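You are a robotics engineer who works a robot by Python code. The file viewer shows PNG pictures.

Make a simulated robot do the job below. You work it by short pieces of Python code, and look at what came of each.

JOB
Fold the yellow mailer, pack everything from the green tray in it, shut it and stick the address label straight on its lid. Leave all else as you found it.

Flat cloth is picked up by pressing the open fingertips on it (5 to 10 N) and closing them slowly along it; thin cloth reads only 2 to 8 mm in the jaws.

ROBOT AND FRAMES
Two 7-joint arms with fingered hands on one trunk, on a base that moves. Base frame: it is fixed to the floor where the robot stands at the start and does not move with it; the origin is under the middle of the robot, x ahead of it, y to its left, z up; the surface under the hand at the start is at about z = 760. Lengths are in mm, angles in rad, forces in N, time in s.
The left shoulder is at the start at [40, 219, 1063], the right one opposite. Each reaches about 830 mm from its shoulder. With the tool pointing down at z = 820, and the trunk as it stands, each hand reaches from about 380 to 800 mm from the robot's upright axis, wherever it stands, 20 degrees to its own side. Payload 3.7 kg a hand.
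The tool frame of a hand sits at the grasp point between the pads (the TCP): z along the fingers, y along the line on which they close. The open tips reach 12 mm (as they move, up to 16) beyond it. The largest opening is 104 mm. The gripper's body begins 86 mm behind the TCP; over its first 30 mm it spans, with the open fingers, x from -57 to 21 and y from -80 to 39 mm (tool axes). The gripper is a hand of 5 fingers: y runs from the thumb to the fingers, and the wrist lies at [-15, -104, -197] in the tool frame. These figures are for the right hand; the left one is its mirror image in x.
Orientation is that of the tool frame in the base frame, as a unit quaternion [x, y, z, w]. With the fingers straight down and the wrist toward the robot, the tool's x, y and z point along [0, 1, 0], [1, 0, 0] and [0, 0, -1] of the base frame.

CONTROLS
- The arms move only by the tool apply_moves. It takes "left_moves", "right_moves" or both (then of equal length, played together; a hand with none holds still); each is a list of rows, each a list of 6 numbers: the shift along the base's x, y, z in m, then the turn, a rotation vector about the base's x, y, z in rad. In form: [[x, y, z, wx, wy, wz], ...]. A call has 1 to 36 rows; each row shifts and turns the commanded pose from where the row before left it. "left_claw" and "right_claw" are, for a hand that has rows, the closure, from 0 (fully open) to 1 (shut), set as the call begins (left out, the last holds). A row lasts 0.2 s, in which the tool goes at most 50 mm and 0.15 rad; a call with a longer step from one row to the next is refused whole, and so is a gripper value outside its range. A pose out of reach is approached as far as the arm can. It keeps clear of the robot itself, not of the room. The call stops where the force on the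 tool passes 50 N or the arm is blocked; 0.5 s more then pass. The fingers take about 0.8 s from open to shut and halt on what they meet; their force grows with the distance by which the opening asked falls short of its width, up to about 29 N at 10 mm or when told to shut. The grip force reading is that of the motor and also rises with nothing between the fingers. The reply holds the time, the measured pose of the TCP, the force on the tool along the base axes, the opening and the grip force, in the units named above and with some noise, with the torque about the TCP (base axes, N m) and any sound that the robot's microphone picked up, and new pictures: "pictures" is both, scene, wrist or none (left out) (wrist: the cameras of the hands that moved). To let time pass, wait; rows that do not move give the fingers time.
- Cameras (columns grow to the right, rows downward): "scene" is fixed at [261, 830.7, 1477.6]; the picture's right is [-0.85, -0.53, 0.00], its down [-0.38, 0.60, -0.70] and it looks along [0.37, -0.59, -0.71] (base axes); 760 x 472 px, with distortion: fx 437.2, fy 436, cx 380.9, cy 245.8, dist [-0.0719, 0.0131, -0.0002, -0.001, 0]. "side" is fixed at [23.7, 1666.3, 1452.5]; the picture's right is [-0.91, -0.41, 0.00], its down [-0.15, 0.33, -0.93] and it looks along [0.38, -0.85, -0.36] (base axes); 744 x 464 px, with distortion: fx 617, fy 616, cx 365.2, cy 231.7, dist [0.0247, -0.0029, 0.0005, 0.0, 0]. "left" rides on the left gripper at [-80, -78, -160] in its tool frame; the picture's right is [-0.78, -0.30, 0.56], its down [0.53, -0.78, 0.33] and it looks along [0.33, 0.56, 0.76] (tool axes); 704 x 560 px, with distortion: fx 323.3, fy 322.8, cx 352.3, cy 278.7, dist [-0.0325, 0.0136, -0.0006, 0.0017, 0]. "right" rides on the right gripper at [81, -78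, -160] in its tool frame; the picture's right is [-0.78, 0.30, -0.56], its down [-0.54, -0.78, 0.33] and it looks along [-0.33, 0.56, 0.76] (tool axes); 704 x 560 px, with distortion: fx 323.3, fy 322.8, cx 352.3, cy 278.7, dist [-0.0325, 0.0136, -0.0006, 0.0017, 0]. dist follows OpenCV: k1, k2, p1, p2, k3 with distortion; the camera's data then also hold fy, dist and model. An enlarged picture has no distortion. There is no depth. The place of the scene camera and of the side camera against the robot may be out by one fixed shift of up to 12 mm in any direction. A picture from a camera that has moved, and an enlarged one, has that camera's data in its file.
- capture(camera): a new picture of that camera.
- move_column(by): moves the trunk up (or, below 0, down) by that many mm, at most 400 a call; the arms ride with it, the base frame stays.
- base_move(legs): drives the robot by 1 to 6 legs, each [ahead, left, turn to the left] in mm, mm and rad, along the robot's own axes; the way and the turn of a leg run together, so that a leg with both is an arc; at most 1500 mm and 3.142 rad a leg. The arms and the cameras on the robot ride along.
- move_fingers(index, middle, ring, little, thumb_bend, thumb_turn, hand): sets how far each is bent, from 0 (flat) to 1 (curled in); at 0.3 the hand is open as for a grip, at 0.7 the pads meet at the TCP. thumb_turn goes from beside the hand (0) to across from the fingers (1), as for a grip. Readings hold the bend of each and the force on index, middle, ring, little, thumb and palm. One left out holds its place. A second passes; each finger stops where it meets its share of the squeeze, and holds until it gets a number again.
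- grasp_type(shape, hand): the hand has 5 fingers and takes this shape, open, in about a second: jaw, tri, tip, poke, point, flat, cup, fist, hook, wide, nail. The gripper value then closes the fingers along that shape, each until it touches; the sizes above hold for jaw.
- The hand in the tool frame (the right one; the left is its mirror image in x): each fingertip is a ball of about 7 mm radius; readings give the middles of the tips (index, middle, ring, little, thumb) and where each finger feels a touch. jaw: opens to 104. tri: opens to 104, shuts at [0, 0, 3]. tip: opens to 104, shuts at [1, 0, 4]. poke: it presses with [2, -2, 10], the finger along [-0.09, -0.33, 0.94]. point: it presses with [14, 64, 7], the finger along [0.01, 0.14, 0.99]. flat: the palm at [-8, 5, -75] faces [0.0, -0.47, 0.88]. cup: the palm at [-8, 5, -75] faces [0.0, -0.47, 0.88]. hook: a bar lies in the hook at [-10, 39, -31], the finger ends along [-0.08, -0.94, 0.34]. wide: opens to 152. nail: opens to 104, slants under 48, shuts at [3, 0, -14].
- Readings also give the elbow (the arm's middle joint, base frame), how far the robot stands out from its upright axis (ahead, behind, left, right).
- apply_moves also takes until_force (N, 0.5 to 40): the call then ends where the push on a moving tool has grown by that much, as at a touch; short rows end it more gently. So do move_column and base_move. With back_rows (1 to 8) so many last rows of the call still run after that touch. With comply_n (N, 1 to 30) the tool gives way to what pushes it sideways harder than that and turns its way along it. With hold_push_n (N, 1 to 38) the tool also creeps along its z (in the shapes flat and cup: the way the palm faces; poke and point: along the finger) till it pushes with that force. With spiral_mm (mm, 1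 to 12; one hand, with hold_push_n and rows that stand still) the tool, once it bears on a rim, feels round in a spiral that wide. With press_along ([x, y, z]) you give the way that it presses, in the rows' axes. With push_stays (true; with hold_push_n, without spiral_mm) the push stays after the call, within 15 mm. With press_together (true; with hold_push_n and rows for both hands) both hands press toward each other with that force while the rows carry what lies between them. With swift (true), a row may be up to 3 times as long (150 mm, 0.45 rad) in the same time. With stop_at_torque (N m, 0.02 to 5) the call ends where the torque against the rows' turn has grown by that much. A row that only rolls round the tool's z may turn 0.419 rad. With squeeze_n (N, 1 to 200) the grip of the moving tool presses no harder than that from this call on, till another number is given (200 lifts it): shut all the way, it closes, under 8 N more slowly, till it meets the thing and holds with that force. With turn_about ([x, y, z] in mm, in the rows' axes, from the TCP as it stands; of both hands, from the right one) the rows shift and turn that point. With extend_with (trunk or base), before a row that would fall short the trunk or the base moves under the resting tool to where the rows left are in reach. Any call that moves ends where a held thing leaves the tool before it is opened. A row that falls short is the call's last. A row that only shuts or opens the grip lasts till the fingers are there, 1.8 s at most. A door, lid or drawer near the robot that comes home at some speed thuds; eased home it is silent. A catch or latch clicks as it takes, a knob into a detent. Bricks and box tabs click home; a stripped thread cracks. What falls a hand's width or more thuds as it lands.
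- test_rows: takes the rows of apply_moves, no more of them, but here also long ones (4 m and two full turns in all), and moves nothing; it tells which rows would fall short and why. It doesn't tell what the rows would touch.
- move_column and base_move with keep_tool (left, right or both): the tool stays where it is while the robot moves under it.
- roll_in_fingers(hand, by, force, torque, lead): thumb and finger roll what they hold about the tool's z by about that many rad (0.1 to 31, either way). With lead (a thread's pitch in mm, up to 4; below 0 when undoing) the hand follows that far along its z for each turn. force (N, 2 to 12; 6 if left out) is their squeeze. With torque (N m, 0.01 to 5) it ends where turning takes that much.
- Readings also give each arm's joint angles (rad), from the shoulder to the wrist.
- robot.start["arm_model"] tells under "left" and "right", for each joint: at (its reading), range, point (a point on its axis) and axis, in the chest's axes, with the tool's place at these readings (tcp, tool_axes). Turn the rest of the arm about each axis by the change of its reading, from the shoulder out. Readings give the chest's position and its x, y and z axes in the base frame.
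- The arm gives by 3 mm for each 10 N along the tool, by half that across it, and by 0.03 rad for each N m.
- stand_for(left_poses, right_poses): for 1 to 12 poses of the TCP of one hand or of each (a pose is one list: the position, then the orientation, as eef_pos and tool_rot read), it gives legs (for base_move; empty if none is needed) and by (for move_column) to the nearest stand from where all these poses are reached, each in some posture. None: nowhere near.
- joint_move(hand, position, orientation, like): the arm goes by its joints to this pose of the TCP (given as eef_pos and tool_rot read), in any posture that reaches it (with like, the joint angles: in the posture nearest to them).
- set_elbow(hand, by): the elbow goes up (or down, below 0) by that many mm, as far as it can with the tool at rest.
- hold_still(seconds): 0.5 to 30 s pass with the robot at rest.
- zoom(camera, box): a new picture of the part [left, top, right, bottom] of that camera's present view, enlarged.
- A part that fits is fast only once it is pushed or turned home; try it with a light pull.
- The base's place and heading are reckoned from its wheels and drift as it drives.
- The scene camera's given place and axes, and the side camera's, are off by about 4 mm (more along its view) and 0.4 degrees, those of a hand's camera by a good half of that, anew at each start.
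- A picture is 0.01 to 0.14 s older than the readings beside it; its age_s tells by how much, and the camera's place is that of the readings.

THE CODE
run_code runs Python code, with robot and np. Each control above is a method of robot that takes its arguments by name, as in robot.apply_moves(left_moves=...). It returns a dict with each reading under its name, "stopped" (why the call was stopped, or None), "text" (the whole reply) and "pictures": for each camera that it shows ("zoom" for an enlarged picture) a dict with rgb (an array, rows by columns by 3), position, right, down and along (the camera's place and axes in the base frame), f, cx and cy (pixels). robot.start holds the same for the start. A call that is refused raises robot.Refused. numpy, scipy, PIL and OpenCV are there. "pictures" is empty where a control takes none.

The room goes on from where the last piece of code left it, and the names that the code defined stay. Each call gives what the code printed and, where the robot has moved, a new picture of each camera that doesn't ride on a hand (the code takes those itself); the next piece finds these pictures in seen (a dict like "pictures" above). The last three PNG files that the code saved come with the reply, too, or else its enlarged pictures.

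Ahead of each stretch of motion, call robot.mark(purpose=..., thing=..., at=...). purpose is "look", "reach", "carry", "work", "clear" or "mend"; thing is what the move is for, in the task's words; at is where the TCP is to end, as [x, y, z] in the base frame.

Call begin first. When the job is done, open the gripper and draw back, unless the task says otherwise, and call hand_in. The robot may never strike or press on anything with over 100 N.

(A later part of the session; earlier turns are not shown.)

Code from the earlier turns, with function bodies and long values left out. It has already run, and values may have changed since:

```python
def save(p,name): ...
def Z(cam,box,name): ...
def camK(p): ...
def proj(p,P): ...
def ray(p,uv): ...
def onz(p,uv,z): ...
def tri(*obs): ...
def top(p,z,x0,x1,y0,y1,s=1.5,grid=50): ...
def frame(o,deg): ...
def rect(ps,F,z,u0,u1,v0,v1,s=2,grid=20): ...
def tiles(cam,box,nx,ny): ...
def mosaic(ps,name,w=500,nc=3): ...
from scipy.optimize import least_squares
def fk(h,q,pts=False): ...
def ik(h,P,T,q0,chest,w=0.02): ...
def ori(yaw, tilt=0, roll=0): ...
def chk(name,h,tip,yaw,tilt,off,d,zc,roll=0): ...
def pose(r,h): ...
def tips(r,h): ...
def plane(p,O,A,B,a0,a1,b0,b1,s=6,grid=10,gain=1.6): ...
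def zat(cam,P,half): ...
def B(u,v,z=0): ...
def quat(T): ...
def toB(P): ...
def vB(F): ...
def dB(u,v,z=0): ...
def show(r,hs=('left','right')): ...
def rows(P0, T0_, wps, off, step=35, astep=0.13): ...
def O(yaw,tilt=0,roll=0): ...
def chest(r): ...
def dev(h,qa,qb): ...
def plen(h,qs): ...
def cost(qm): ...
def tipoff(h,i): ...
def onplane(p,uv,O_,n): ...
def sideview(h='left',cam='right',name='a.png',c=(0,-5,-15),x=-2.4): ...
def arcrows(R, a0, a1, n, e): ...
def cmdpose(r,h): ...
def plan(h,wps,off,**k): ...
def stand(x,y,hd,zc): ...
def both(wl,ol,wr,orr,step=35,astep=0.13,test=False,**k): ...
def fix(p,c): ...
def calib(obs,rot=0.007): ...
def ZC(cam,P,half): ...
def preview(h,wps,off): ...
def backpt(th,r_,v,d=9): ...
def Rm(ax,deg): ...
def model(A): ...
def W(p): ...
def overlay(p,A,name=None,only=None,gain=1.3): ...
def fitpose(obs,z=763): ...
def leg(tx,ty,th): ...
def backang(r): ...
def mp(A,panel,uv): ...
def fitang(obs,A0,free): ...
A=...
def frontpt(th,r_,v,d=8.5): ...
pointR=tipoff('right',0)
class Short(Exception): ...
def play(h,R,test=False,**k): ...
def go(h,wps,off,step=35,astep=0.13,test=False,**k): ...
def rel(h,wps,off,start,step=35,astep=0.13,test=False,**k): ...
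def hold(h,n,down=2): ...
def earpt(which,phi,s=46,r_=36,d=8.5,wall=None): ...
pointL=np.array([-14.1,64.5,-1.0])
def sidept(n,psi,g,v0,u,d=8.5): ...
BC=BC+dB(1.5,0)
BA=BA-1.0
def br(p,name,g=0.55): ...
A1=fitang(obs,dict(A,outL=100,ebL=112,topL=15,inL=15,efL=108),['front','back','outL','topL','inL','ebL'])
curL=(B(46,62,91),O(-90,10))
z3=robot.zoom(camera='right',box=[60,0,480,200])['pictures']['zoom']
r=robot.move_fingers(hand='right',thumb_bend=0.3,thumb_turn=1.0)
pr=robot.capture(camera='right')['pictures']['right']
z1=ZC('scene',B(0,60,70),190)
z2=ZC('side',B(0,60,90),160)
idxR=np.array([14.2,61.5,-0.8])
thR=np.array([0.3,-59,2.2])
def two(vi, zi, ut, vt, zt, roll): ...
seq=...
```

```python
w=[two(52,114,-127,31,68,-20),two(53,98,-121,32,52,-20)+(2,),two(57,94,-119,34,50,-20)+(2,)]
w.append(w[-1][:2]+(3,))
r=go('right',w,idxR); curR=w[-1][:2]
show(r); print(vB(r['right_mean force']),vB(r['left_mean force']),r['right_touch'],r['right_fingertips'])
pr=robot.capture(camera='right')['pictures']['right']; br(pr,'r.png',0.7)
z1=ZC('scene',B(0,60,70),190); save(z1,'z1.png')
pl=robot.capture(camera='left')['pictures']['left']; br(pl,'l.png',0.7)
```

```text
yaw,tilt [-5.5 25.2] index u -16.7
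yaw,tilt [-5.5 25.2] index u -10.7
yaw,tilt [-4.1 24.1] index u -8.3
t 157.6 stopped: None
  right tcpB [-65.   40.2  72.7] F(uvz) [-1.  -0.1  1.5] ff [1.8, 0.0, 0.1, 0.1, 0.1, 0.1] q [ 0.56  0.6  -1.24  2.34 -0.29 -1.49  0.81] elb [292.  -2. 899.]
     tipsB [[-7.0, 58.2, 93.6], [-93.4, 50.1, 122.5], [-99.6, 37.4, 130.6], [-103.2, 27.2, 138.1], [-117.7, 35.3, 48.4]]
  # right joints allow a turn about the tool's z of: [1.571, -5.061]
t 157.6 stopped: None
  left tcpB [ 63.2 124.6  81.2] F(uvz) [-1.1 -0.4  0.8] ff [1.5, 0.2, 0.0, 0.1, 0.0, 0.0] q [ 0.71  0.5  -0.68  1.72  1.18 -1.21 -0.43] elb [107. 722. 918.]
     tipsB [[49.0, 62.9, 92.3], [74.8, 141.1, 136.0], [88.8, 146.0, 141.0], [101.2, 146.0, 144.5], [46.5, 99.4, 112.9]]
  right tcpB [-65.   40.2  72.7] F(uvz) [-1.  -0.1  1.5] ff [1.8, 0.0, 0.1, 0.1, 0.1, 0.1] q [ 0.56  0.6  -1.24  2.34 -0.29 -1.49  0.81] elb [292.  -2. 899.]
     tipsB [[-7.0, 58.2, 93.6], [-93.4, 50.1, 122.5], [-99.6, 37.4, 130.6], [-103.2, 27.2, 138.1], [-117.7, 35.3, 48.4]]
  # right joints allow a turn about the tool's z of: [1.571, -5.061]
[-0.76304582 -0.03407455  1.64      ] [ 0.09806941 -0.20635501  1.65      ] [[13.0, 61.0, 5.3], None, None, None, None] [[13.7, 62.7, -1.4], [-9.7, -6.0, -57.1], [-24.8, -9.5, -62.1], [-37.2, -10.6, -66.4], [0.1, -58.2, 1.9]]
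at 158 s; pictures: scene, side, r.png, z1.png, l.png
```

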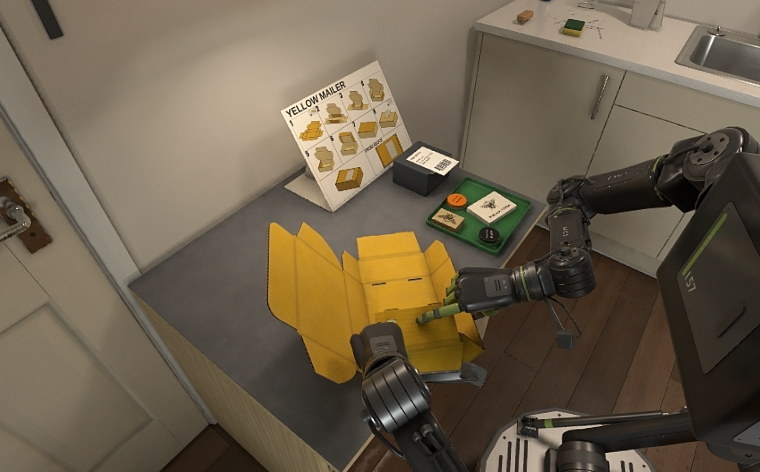

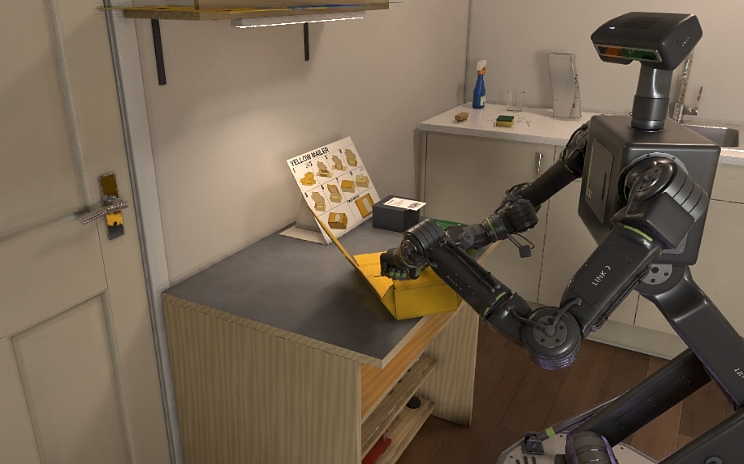

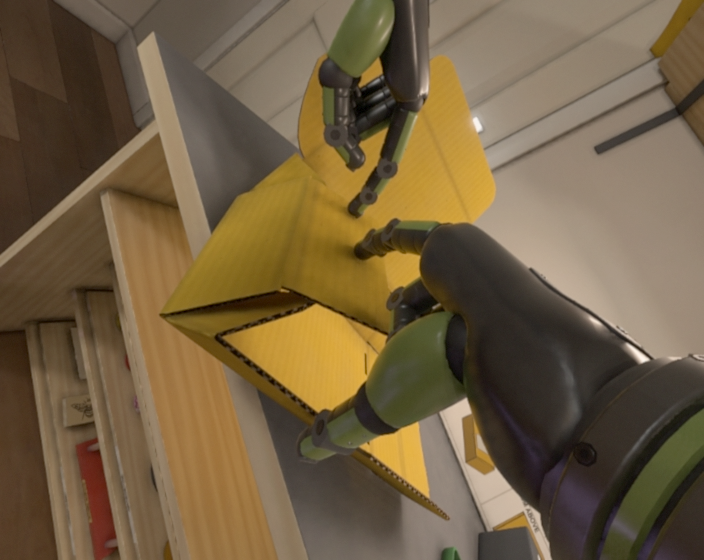

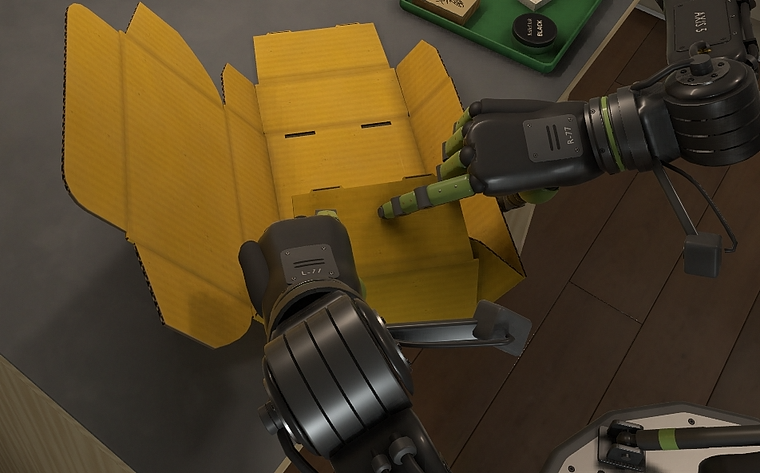

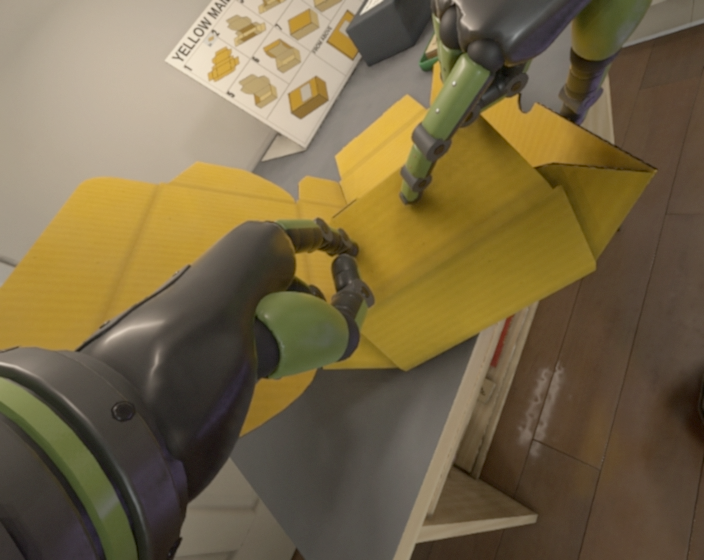

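```python
robot.mark(purpose='reach',thing='back wall and left outer wall of the yellow mailer',at=[float(x) for x in B(135,235,30)])
r=rel('left',[(B(47,72,110),O(-90,11),2),(B(58,150,118),O(-90,20)),(B(95,190,95),O(-90,32)),(B(122,185,65),O(-90,40))],pointL,curL)
r=robot.move_fingers(hand='left',thumb_bend=0.72,thumb_turn=0.0); show(r)
print(r['left_fingertips'],r['left_bend'],r['right_touch'])
z1=ZC('scene',B(30,90,50),200); save(z1,'z1.png')
z2=ZC('side',B(30,100,60),160); br(z2,'z2.png',0.7)
pl=robot.capture(camera='left')['pictures']['left']; br(pl,'l.png',0.7)
```

```text
t 160.0 stopped: None
  left tcpB [139.9 233.1  24.4] F(uvz) [-0.1 -0.2 -0.1] ff [0.0, 0.1, 0.0, 0.1, 0.0, 0.0] q [ 0.39  0.56 -0.23  1.29  1.91 -1.14 -1.44] elb [ 28. 719. 883.]
     tipsB [[125.7, 185.4, 64.8], [151.2, 274.7, 63.7], [165.2, 281.6, 65.6], [177.5, 283.4, 68.7], [123.0, 227.0, 64.4]]
  # left joints allow a turn about the tool's z of: [1.92, -0.698]
t 162.0 stopped: None
  left tcpB [139.4 232.6  25. ] F(uvz) [-0.1 -0.4  0.4] ff [0.0, 0.0, 0.1, 0.0, 0.1, 0.0] q [ 0.38  0.56 -0.24  1.29  1.91 -1.14 -1.43] elb [ 26. 719. 880.]
     tipsB [[125.1, 184.9, 65.4], [150.6, 274.3, 64.3], [164.7, 281.1, 66.2], [177.0, 283.0, 69.3], [78.5, 242.4, 43.3]]
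  right tcpB [-65.5  39.2  72.7] F(uvz) [-0.6  1.2  2.1] ff [2.4, 0.0, 0.0, 0.0, 0.0, 0.0] q [ 0.56  0.61 -1.24  2.35 -0.3  -1.48  0.81] elb [293.   1. 896.]
     tipsB [[-6.3, 57.0, 93.1], [-94.1, 49.2, 122.4], [-100.3, 36.5, 130.5], [-103.8, 26.2, 138.0], [-118.1, 34.2, 48.3]]
[[-14.3, 62.5, -0.3], [11.1, -6.7, -56.9], [25.1, -10.7, -62.8], [37.4, -10.1, -66.4], [-60.9, 4.2, -20.1]] [0.29, 1.0, 1.0, 1.0, 0.8, 0.5] [[14.0, 61.7, 3.8], None, None, None, None]
at 162 s; pictures: scene, side, z1.png, z2.png, l.png
```

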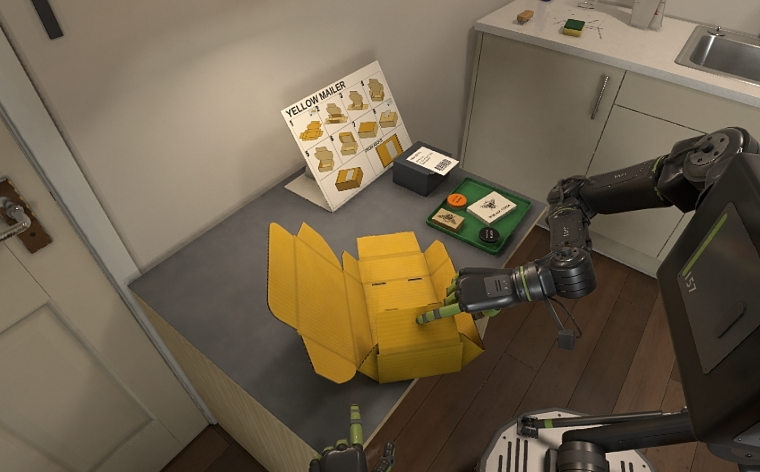

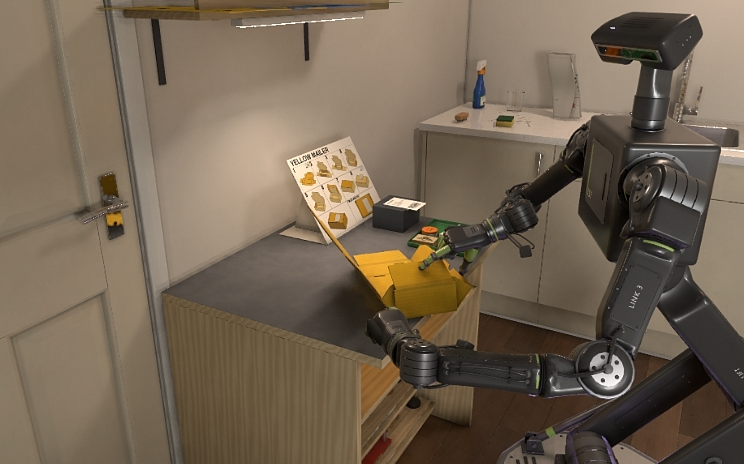

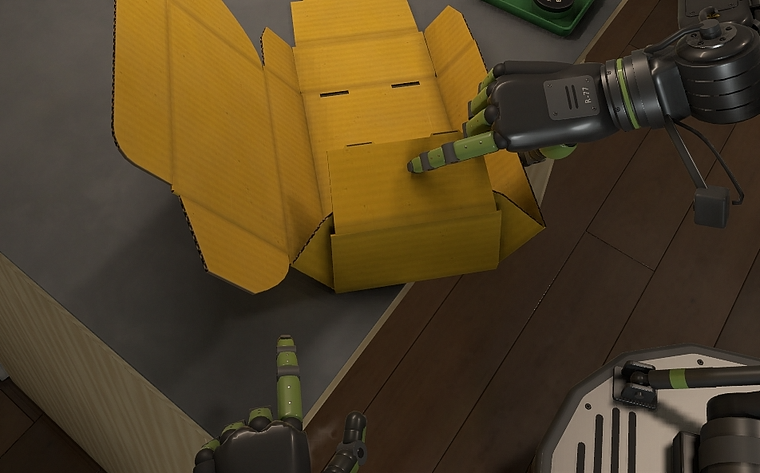

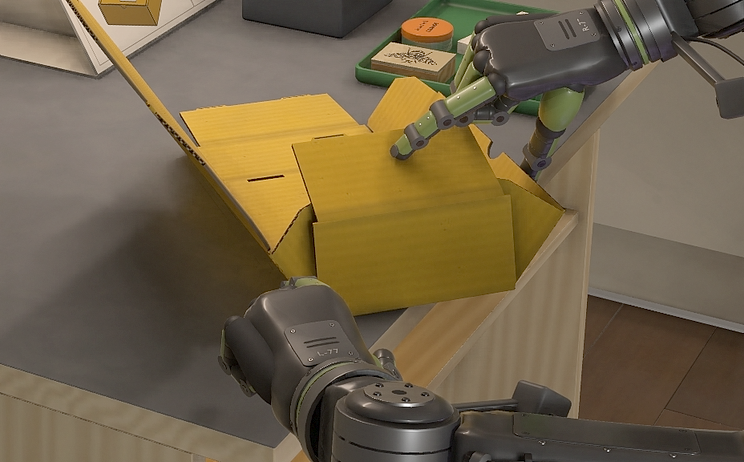

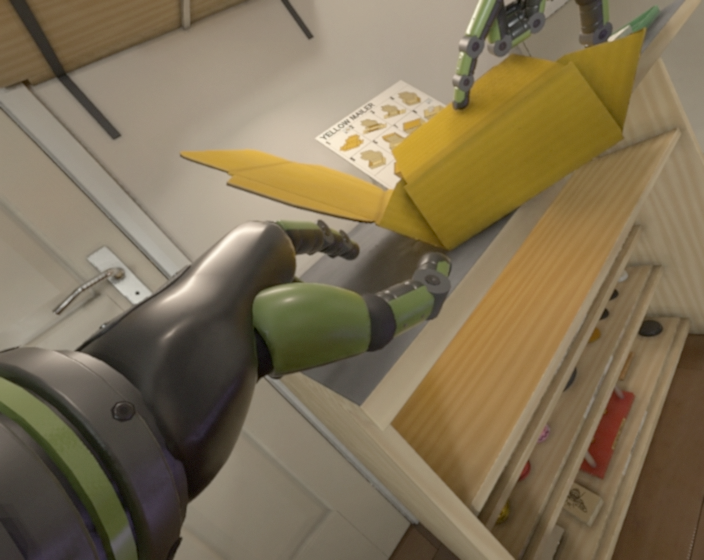

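```python
r=robot.hold_still(seconds=0.5); show(r); print(r['left_fingertips'],r['left_bend'],vB(r['right_mean force']))
z1=ZC('scene',B(0,20,50),170); save(z1,'z1.png'); overlay(z1,dict(A,outL=108,topL=18,inL=20,efL=118,ebL=120),'o1.png')
pl=robot.capture(camera='left')['pictures']['left']; overlay(pl,dict(A,outL=108,topL=18,inL=20,efL=118,ebL=120),'o2.png')
```

```text
t 162.5 stopped: None
  left tcpB [139.3 233.   24.9] F(uvz) [ 0.2  0.9 -0.7] ff [0.0, 0.1, 0.0, 0.1, 0.1, 0.1] q [ 0.38  0.56 -0.23  1.29  1.91 -1.14 -1.43] elb [ 26. 719. 880.]
     tipsB [[125.0, 185.3, 65.3], [150.5, 274.6, 64.2], [164.6, 281.5, 66.1], [176.9, 283.3, 69.2], [71.6, 245.2, 50.8]]
  right tcpB [-65.5  39.2  72.7] F(uvz) [-0.1 -0.9  2.4] ff [2.4, 0.0, 0.0, 0.0, 0.0, 0.0] q [ 0.56  0.61 -1.24  2.35 -0.3  -1.48  0.81] elb [293.   1. 896.]
     tipsB [[-6.3, 57.0, 93.1], [-94.1, 49.2, 122.4], [-100.3, 36.5, 130.5], [-103.8, 26.2, 138.0], [-118.1, 34.2, 48.3]]
[[-14.3, 62.5, -0.3], [11.1, -6.7, -56.9], [25.1, -10.7, -62.8], [37.4, -10.1, -66.4], [-67.8, 7.2, -27.5]] [0.29, 1.0, 1.0, 1.0, 0.8, 0.4] [-0.73425378  0.4070275   2.52      ]
at 163 s; pictures: scene, side, z1.png, o1.png, o2.png
```

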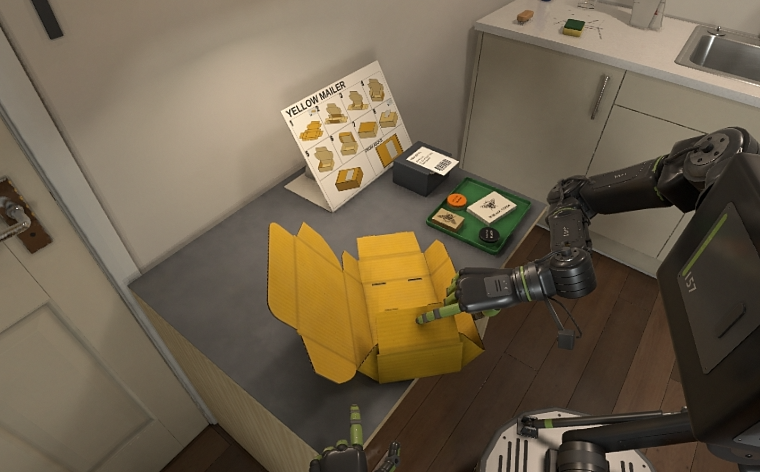

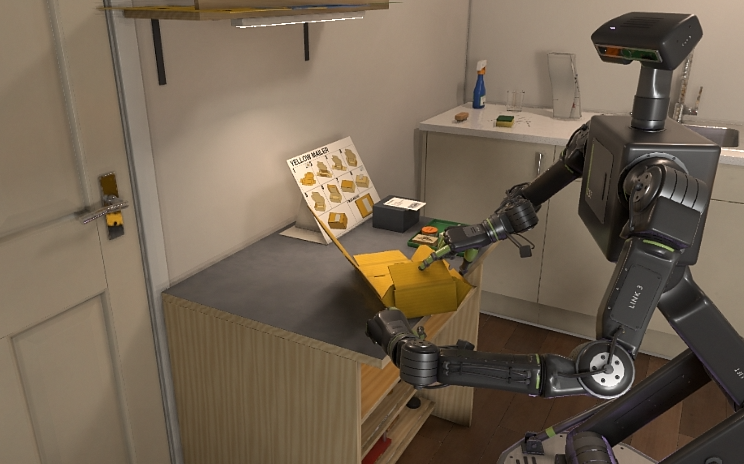

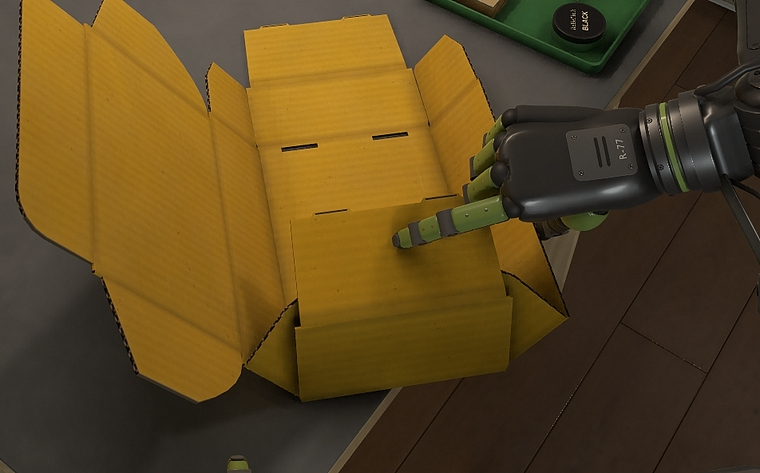

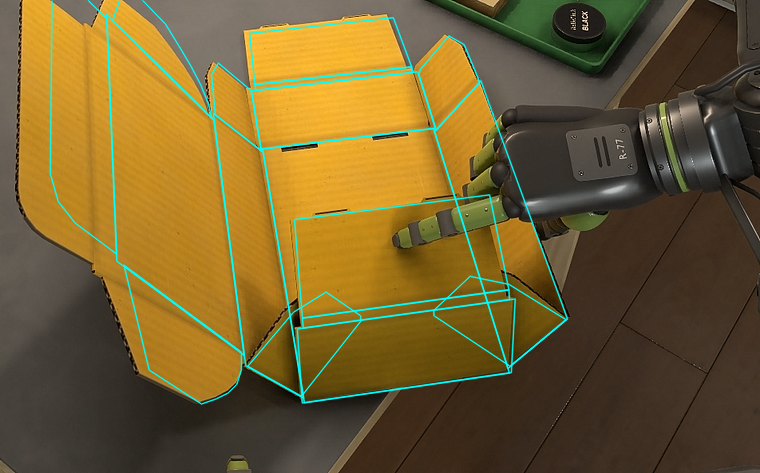

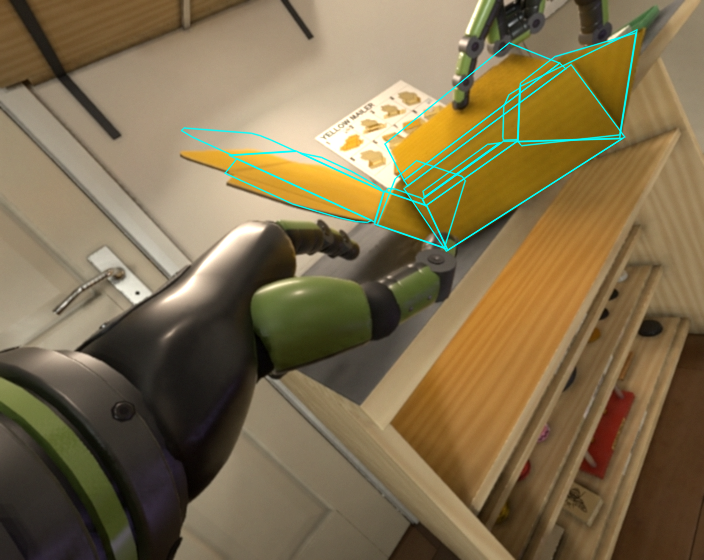

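```python
idxL=np.array([-14.3,63,-0.4])
r=go('left',[(B(132,150,48),O(-90,43),4),(B(133,115,42),O(-90,45),5)],idxL); curL=(B(133,115,42),O(-90,45))
print(r['left_fingertips'],r['left_bend'])
pl=robot.capture(camera='left')['pictures']['left']; br(pl,'l.png',0.7)
z1=ZC('scene',B(80,130,50),130); br(z1,'z1.png',0.7)
z2=ZC('side',B(80,130,50),130); br(z2,'z2.png',0.7)
```

```text
t 165.0 stopped: None
  left tcpB [147.3 159.   -1.6] F(uvz) [-0.6  0.2  0.3] ff [0.0, 0.0, 0.0, 0.0, 0.1, 0.1] q [ 0.48  0.36 -0.26  1.06  1.89 -1.11 -1.6 ] elb [ 79. 672. 868.]
     tipsB [[132.9, 114.8, 42.6], [158.3, 203.8, 34.1], [172.3, 210.8, 35.5], [184.6, 212.9, 38.5], [64.0, 183.7, 54.5]]
  # left joints allow a turn about the tool's z of: [1.571, -0.698]
[[-14.3, 62.5, -0.3], [11.1, -6.7, -56.9], [25.1, -10.7, -62.8], [37.4, -10.1, -66.4], [-83.2, 22.2, -57.4]] [0.29, 1.0, 1.0, 1.0, 0.81, 0.05]
at 165 s; pictures: scene, side, l.png, z1.png, z2.png
```

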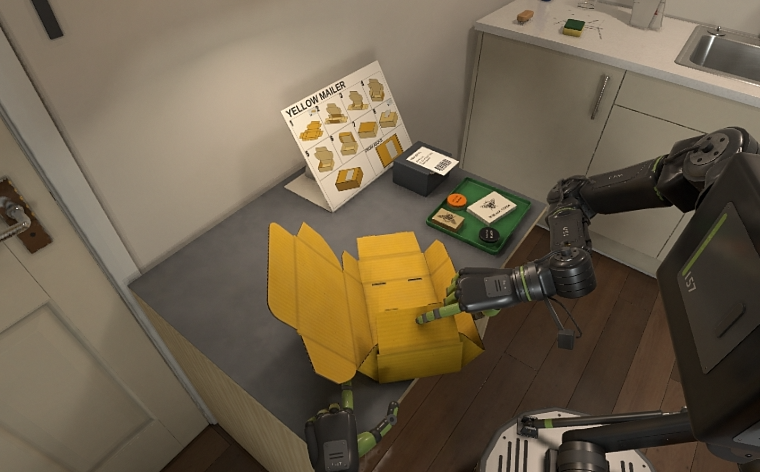

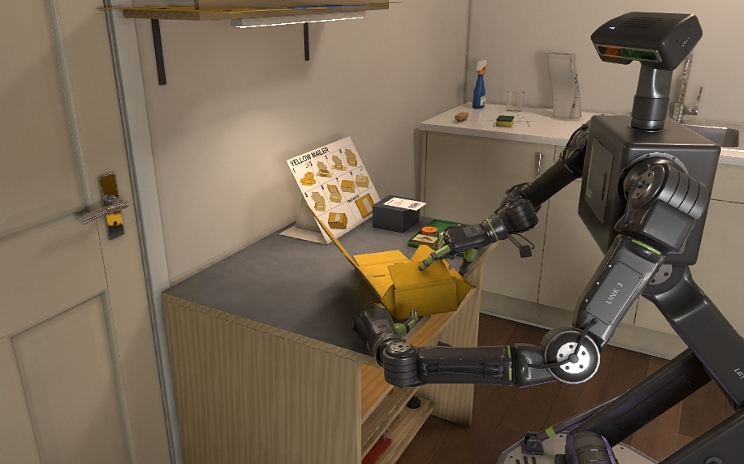

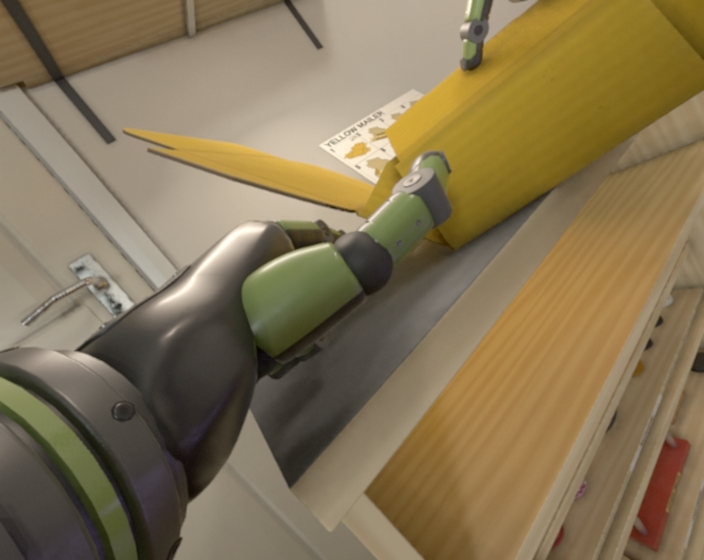

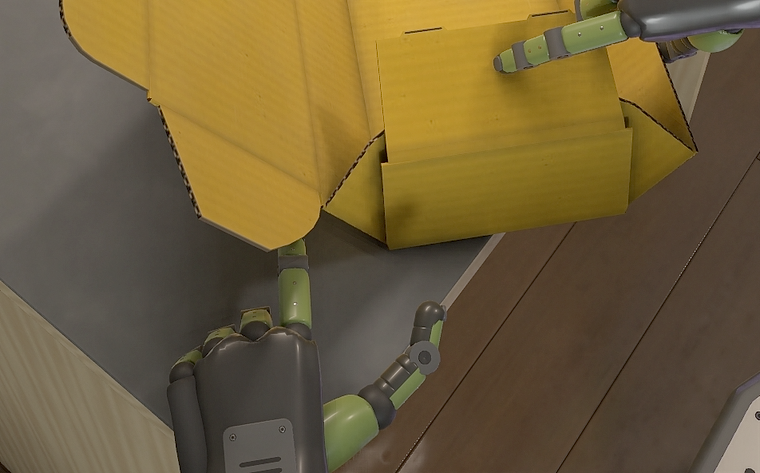

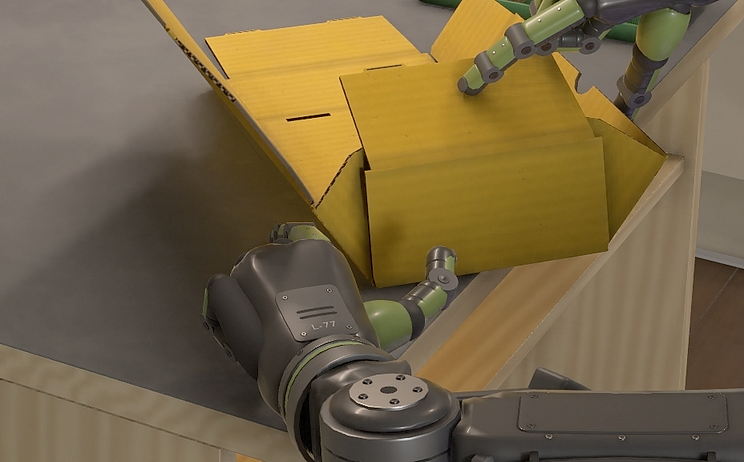

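```python
r=robot.move_fingers(hand='left',thumb_bend=0.87); show(r); print(r['left_fingertips'],r['left_bend'])
z1=ZC('scene',B(80,130,50),130); br(z1,'z1.png',0.7)
```

```text
t 166.2 stopped: None
  left tcpB [147.5 159.3  -1.6] F(uvz) [0.5 1.3 0.3] ff [0.0, 0.0, 0.1, 0.0, 0.0, 0.0] q [ 0.48  0.36 -0.26  1.06  1.89 -1.11 -1.6 ] elb [ 79. 672. 868.]
     tipsB [[133.0, 115.1, 42.6], [158.5, 204.1, 34.1], [172.5, 211.1, 35.5], [184.7, 213.2, 38.5], [78.3, 171.4, 56.6]]
  right tcpB [-65.3  38.9  72.6] F(uvz) [-0.8  0.8  2. ] ff [2.4, 0.0, 0.1, 0.0, 0.0, 0.0] q [ 0.56  0.61 -1.24  2.35 -0.3  -1.48  0.81] elb [293.   1. 896.]
     tipsB [[-5.8, 56.4, 93.8], [-93.9, 48.9, 122.3], [-100.1, 36.2, 130.4], [-103.7, 26.0, 137.9], [-118.0, 33.9, 48.2]]
[[-14.3, 62.5, -0.3], [11.1, -6.7, -56.9], [25.1, -10.7, -62.8], [37.4, -10.1, -66.4], [-69.0, 32.5, -50.0]] [0.29, 1.0, 1.0, 1.0, 0.96, 0.19]
at 166 s; pictures: scene, side, z1.png
```

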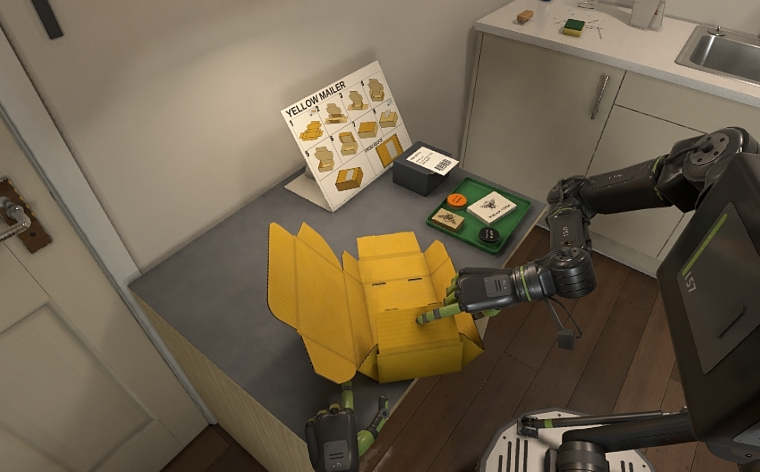

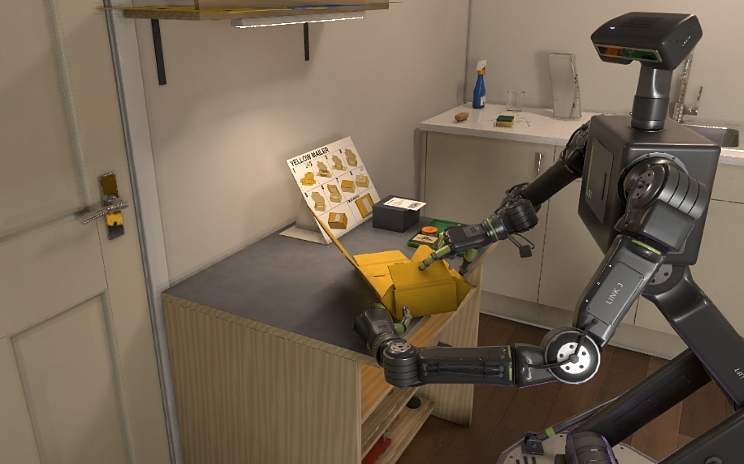

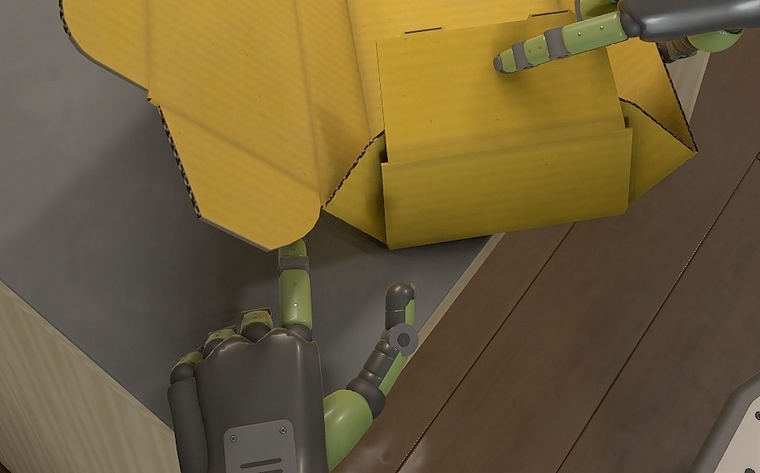

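```python
def bothrel(wl,wr,ol=None,orr=None,step=35,astep=0.13,**k):
    global curL,curR
    ol=idxL if ol is None else ol; orr=idxR if orr is None else orr
    Rl=rows(curL[0]-curL[1]@ol,curL[1],wl,ol,step=step,astep=astep); Rr=rows(curR[0]-curR[1]@orr,curR[1],wr,orr,step=step,astep=astep)
    print('rows',len(Rl),len(Rr))
    n=max(len(Rl),len(Rr)); Rl+=[[0]*6]*(n-len(Rl)); Rr+=[[0]*6]*(n-len(Rr))
    t=robot.test_rows(left_moves=Rl,right_moves=Rr)['text']
    if t.count('every row is in reach')<1 or 'short' in t: print(t); raise Short('not run')
    r=robot.apply_moves(left_moves=Rl,right_moves=Rr,**k); show(r); curL=wl[-1][:2]; curR=wr[-1][:2]
    for h in ('left','right'):
        if h+'_mean force' in r: print(h,'mean',vB(r[h+'_mean force']).round(1))
    return r
robot.mark(purpose='work',thing='front and back walls of the yellow mailer',at=[float(x) for x in B(100,118,0)])
wl=[(B(121,88,41),O(-105,45),3),(B(113,86,41),O(-104,45),2),(B(100,80,41),O(-100,45),3),(B(89,74,41),O(-94,45),3),(B(89,74,41),O(-94,45),2)]
a=two(58,94,-112,35,50,-20); b=two(62,94,-102,37,51,-19); c=two(68,93,-91,40,52,-18)
wr=[curR+(3,),a+(2,),b+(3,),c+(3,),c+(2,)]
r=bothrel(wl,wr); print(r['left_touch'],r['right_touch'])
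pr=robot.capture(camera='right')['pictures']['right']; br(pr,'r.png',0.7)
z1=ZC('scene',B(0,70,50),150); br(z1,'z1.png',0.7)
z2=ZC('side',B(0,90,50),140); br(z2,'z2.png',0.7)
```

```text
yaw,tilt [-4.1 24.1] index u -1.3
yaw,tilt [-2.3 23.2] index u 8.7
yaw,tilt [ 0.  21.8] index u 19.7
rows 13 13
t 169.3 stopped: None
  left tcpB [105.7 117.8  -1.6] F(uvz) [1.5 0.9 0.2] ff [1.9, 0.0, 0.0, 0.0, 0.2, 0.0] q [ 0.45  0.3  -0.31  1.14  1.83 -1.09 -1.55] elb [ 77. 656. 856.]
     tipsB [[90.8, 74.0, 41.4], [120.1, 161.9, 33.9], [134.5, 167.9, 35.2], [147.0, 169.1, 38.1], [50.6, 125.4, 42.2]]
  right tcpB [-38.6  46.8  74.2] F(uvz) [-2.5  0.3  2.2] ff [2.4, 0.0, 0.0, 0.1, 1.5, 0.0] q [ 0.62  0.57 -1.2   2.27 -0.15 -1.42  0.77] elb [304.  13. 903.]
     tipsB [[20.6, 66.9, 94.0], [-65.8, 53.5, 125.2], [-71.1, 40.2, 133.1], [-73.8, 29.6, 140.3], [-87.8, 41.0, 51.2]]
  # left joints allow a turn about the tool's z of: [1.745, -0.698]
  # right joints allow a turn about the tool's z of: [1.396, -4.887]
left mean [2.  0.5 0.4]
right mean [-2.4  0.5  3.3]
[[-20.2, 59.5, -17.4], None, None, None, None] [[14.0, 61.7, 4.1], None, None, None, [4.5, -40.0, -10.8]]
at 169 s; pictures: scene, side, r.png, z1.png, z2.png
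```

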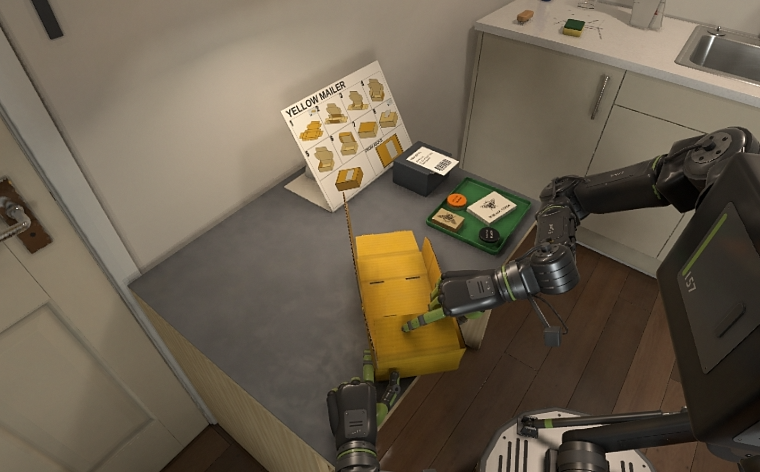

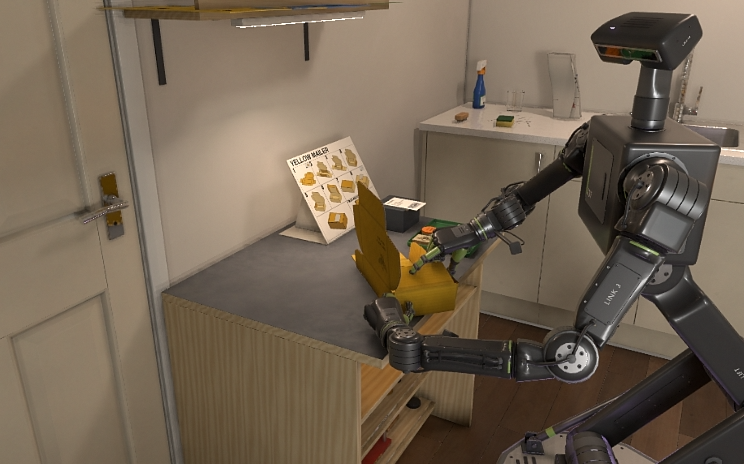

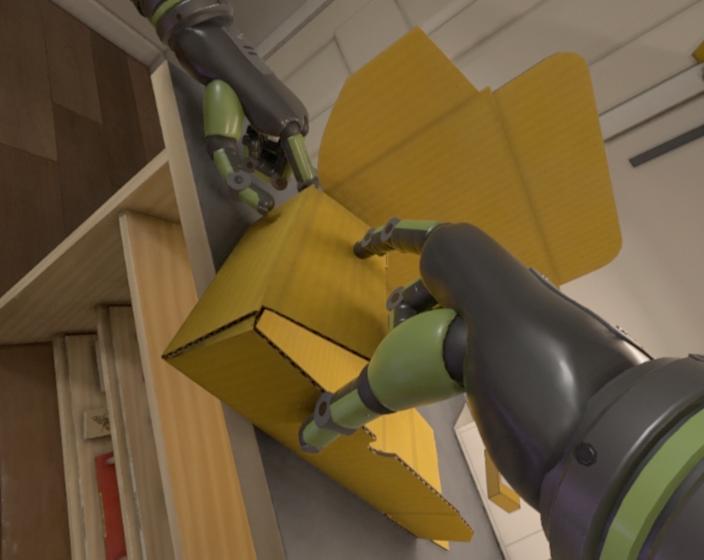

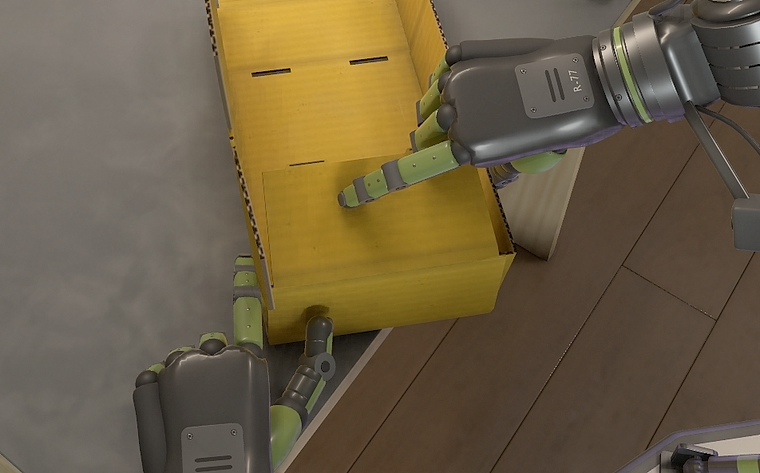

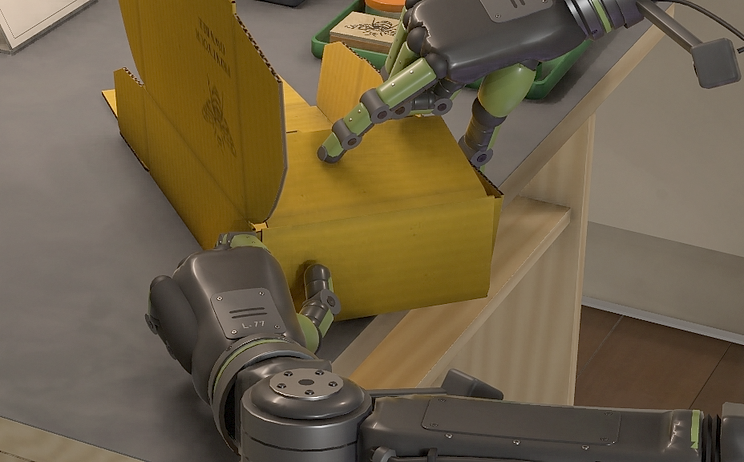

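```python
obs=[(z1,'inL',(68,254),(263,173)),(z1,'outL',(-75,182),(501,256)),(z1,'front',(-140.5,111.5),(515,253)),(z2,'outL',(-75,182),(496,197)),(z2,'inL',(-68,254),(441,114)),(z2,'back',(141.5,111.5),(252,229)),(z2,'outL',(75,182),(264,230))]
A1=fitang(obs,dict(A,outL=93,topL=35,inL=35,efL=95,ebL=95,front=80,back=80,lid=2),['front','back','outL','topL','inL'])
overlay(z1,A1,'o1.png');overlay(z2,A1,'o2.png');overlay(pr,A1,'o3.png'); print(r['left_fingertips'],r['left_bend'])
```

```text
{'back': 78.3, 'lid': 2, 'front': 89.4, 'efL': 95, 'ebL': 95, 'outL': 101.4, 'topL': 39.5, 'inL': 22.7} res [ 7. -6. 11. -8.  1.  8.  5. -2.  6.  4.  2.  7.  4. -3.]
[[-12.0, 62.0, 1.2], [11.1, -6.7, -56.9], [25.1, -10.7, -62.8], [37.4, -10.1, -66.4], [-55.7, 28.1, -33.5]] [0.29, 1.0, 1.0, 1.0, 0.97, 0.45]
at 169 s; pictures: o1.png, o2.png, o3.png
```

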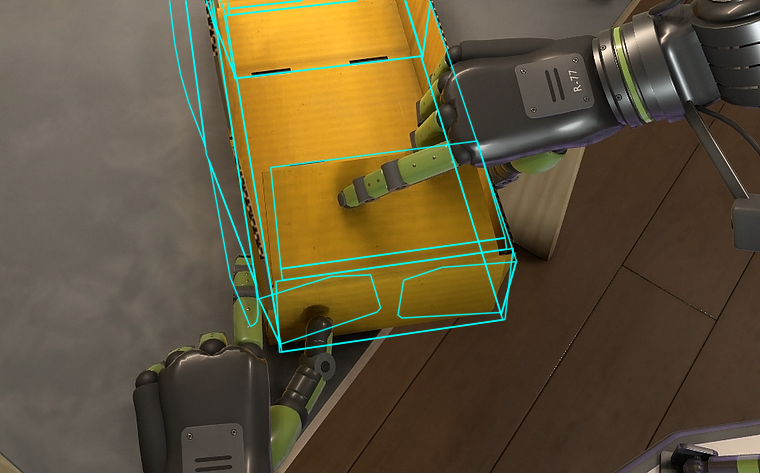

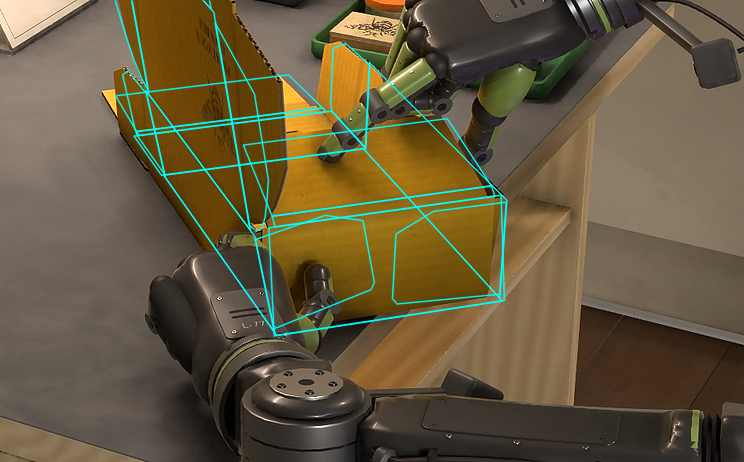

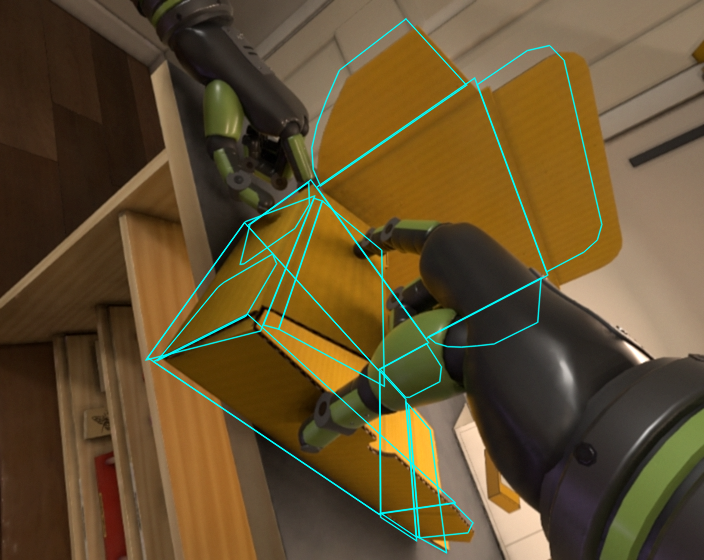

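```python
def fitall(obs,A0,free,w=0.02):
    global BC,BA
    BC0,BA0=BC.copy(),BA
    def f(x):
        global BC,BA
        BC=np.array([x[0],x[1],760.]); BA=x[2]
        A_=dict(A0); A_.update(dict(zip(free,x[3:])))
        return np.concatenate([(proj(o[0],mp(A_,o[1],o[2]))-o[3])*(o[4] if len(o)>4 else 1) for o in obs]+[w*(x[3:]-[A0.get(k,0) for k in free])])
    s=least_squares(f,[BC0[0],BC0[1],BA0]+[float(A0.get(k,0)) for k in free]); res=f(s.x)
    A_=dict(A0); A_.update({k:round(float(v),1) for k,v in zip(free,s.x[3:])})
    d=BC-BC0; a=np.radians(BA0)
    print('BC',BC.round(1),'BA',round(BA,1),'moved uv',round(d[0]*np.cos(a)+d[1]*np.sin(a),1),round(-d[0]*np.sin(a)+d[1]*np.cos(a),1),'turn',round(BA-BA0,1)); print(A_,'res',res[:2*len(obs)].round(0)); return A_
obs2=obs+[(z1,'base',(38.7,-108),(271,72)),(z1,'base',(-38.7,-108),(369,60)),(z1,'base',(-75,116),(493,311)),(z1,'base',(75,116),(270,345)),(z2,'base',(-75,116),(487,297))]
A1=fitall(obs2,A1,['front','back','outL','topL','inL'])
r=robot.hold_still(seconds=0.5); show(r); print(r['left_fingertips'],r['left_bend'],r['left_touch'])
overlay(z1,A1,'o1.png');overlay(z2,A1,'o2.png');overlay(pr,A1,'o3.png')
```

```text
BC [490.7 375.2 760. ] BA 41.6 moved uv 6.8 -7.2 turn 0.2
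{'back': 84.6, 'lid': 2, 'front': 82.6, 'efL': 95, 'ebL': 95, 'outL': 90.5, 'topL': 41.4, 'inL': 27.6} res [-1. -1.  4. -1. -0. -3. -1.  1.  1.  0. -0. -0. -2.  1.  0.  1. -1.  2.
 -1.  0. -2. -0.  3. -0.]
t 169.8 stopped: None
  left tcpB [ 99.4 124.5  -1.6] F(uvz) [2.  1.3 0. ] ff [1.9, 0.0, 0.1, 0.0, 0.0, 0.1] q [ 0.45  0.3  -0.31  1.14  1.83 -1.09 -1.55] elb [ 77. 656. 856.]
     tipsB [[84.4, 80.8, 41.4], [113.9, 168.5, 33.9], [128.4, 174.5, 35.2], [140.8, 175.7, 38.1], [47.1, 133.3, 40.1]]
  right tcpB [-45.2  54.2  74.2] F(uvz) [-2.   0.9  3.6] ff [2.4, 0.0, 0.1, 0.0, 1.5, 0.0] q [ 0.62  0.57 -1.2   2.27 -0.15 -1.42  0.77] elb [304.  13. 903.]
     tipsB [[14.1, 74.0, 94.0], [-72.4, 61.0, 125.2], [-77.7, 47.7, 133.1], [-80.4, 37.0, 140.3], [-94.4, 48.5, 51.2]]
[[-12.0, 62.0, 1.2], [11.1, -6.7, -56.9], [25.1, -10.7, -62.8], [37.4, -10.1, -66.4], [-53.0, 25.8, -32.9]] [0.29, 1.0, 1.0, 1.0, 0.96, 0.51] [[-19.4, 59.6, -17.0], None, None, None, None]
at 170 s; pictures: scene, side, o1.png, o2.png, o3.png
```

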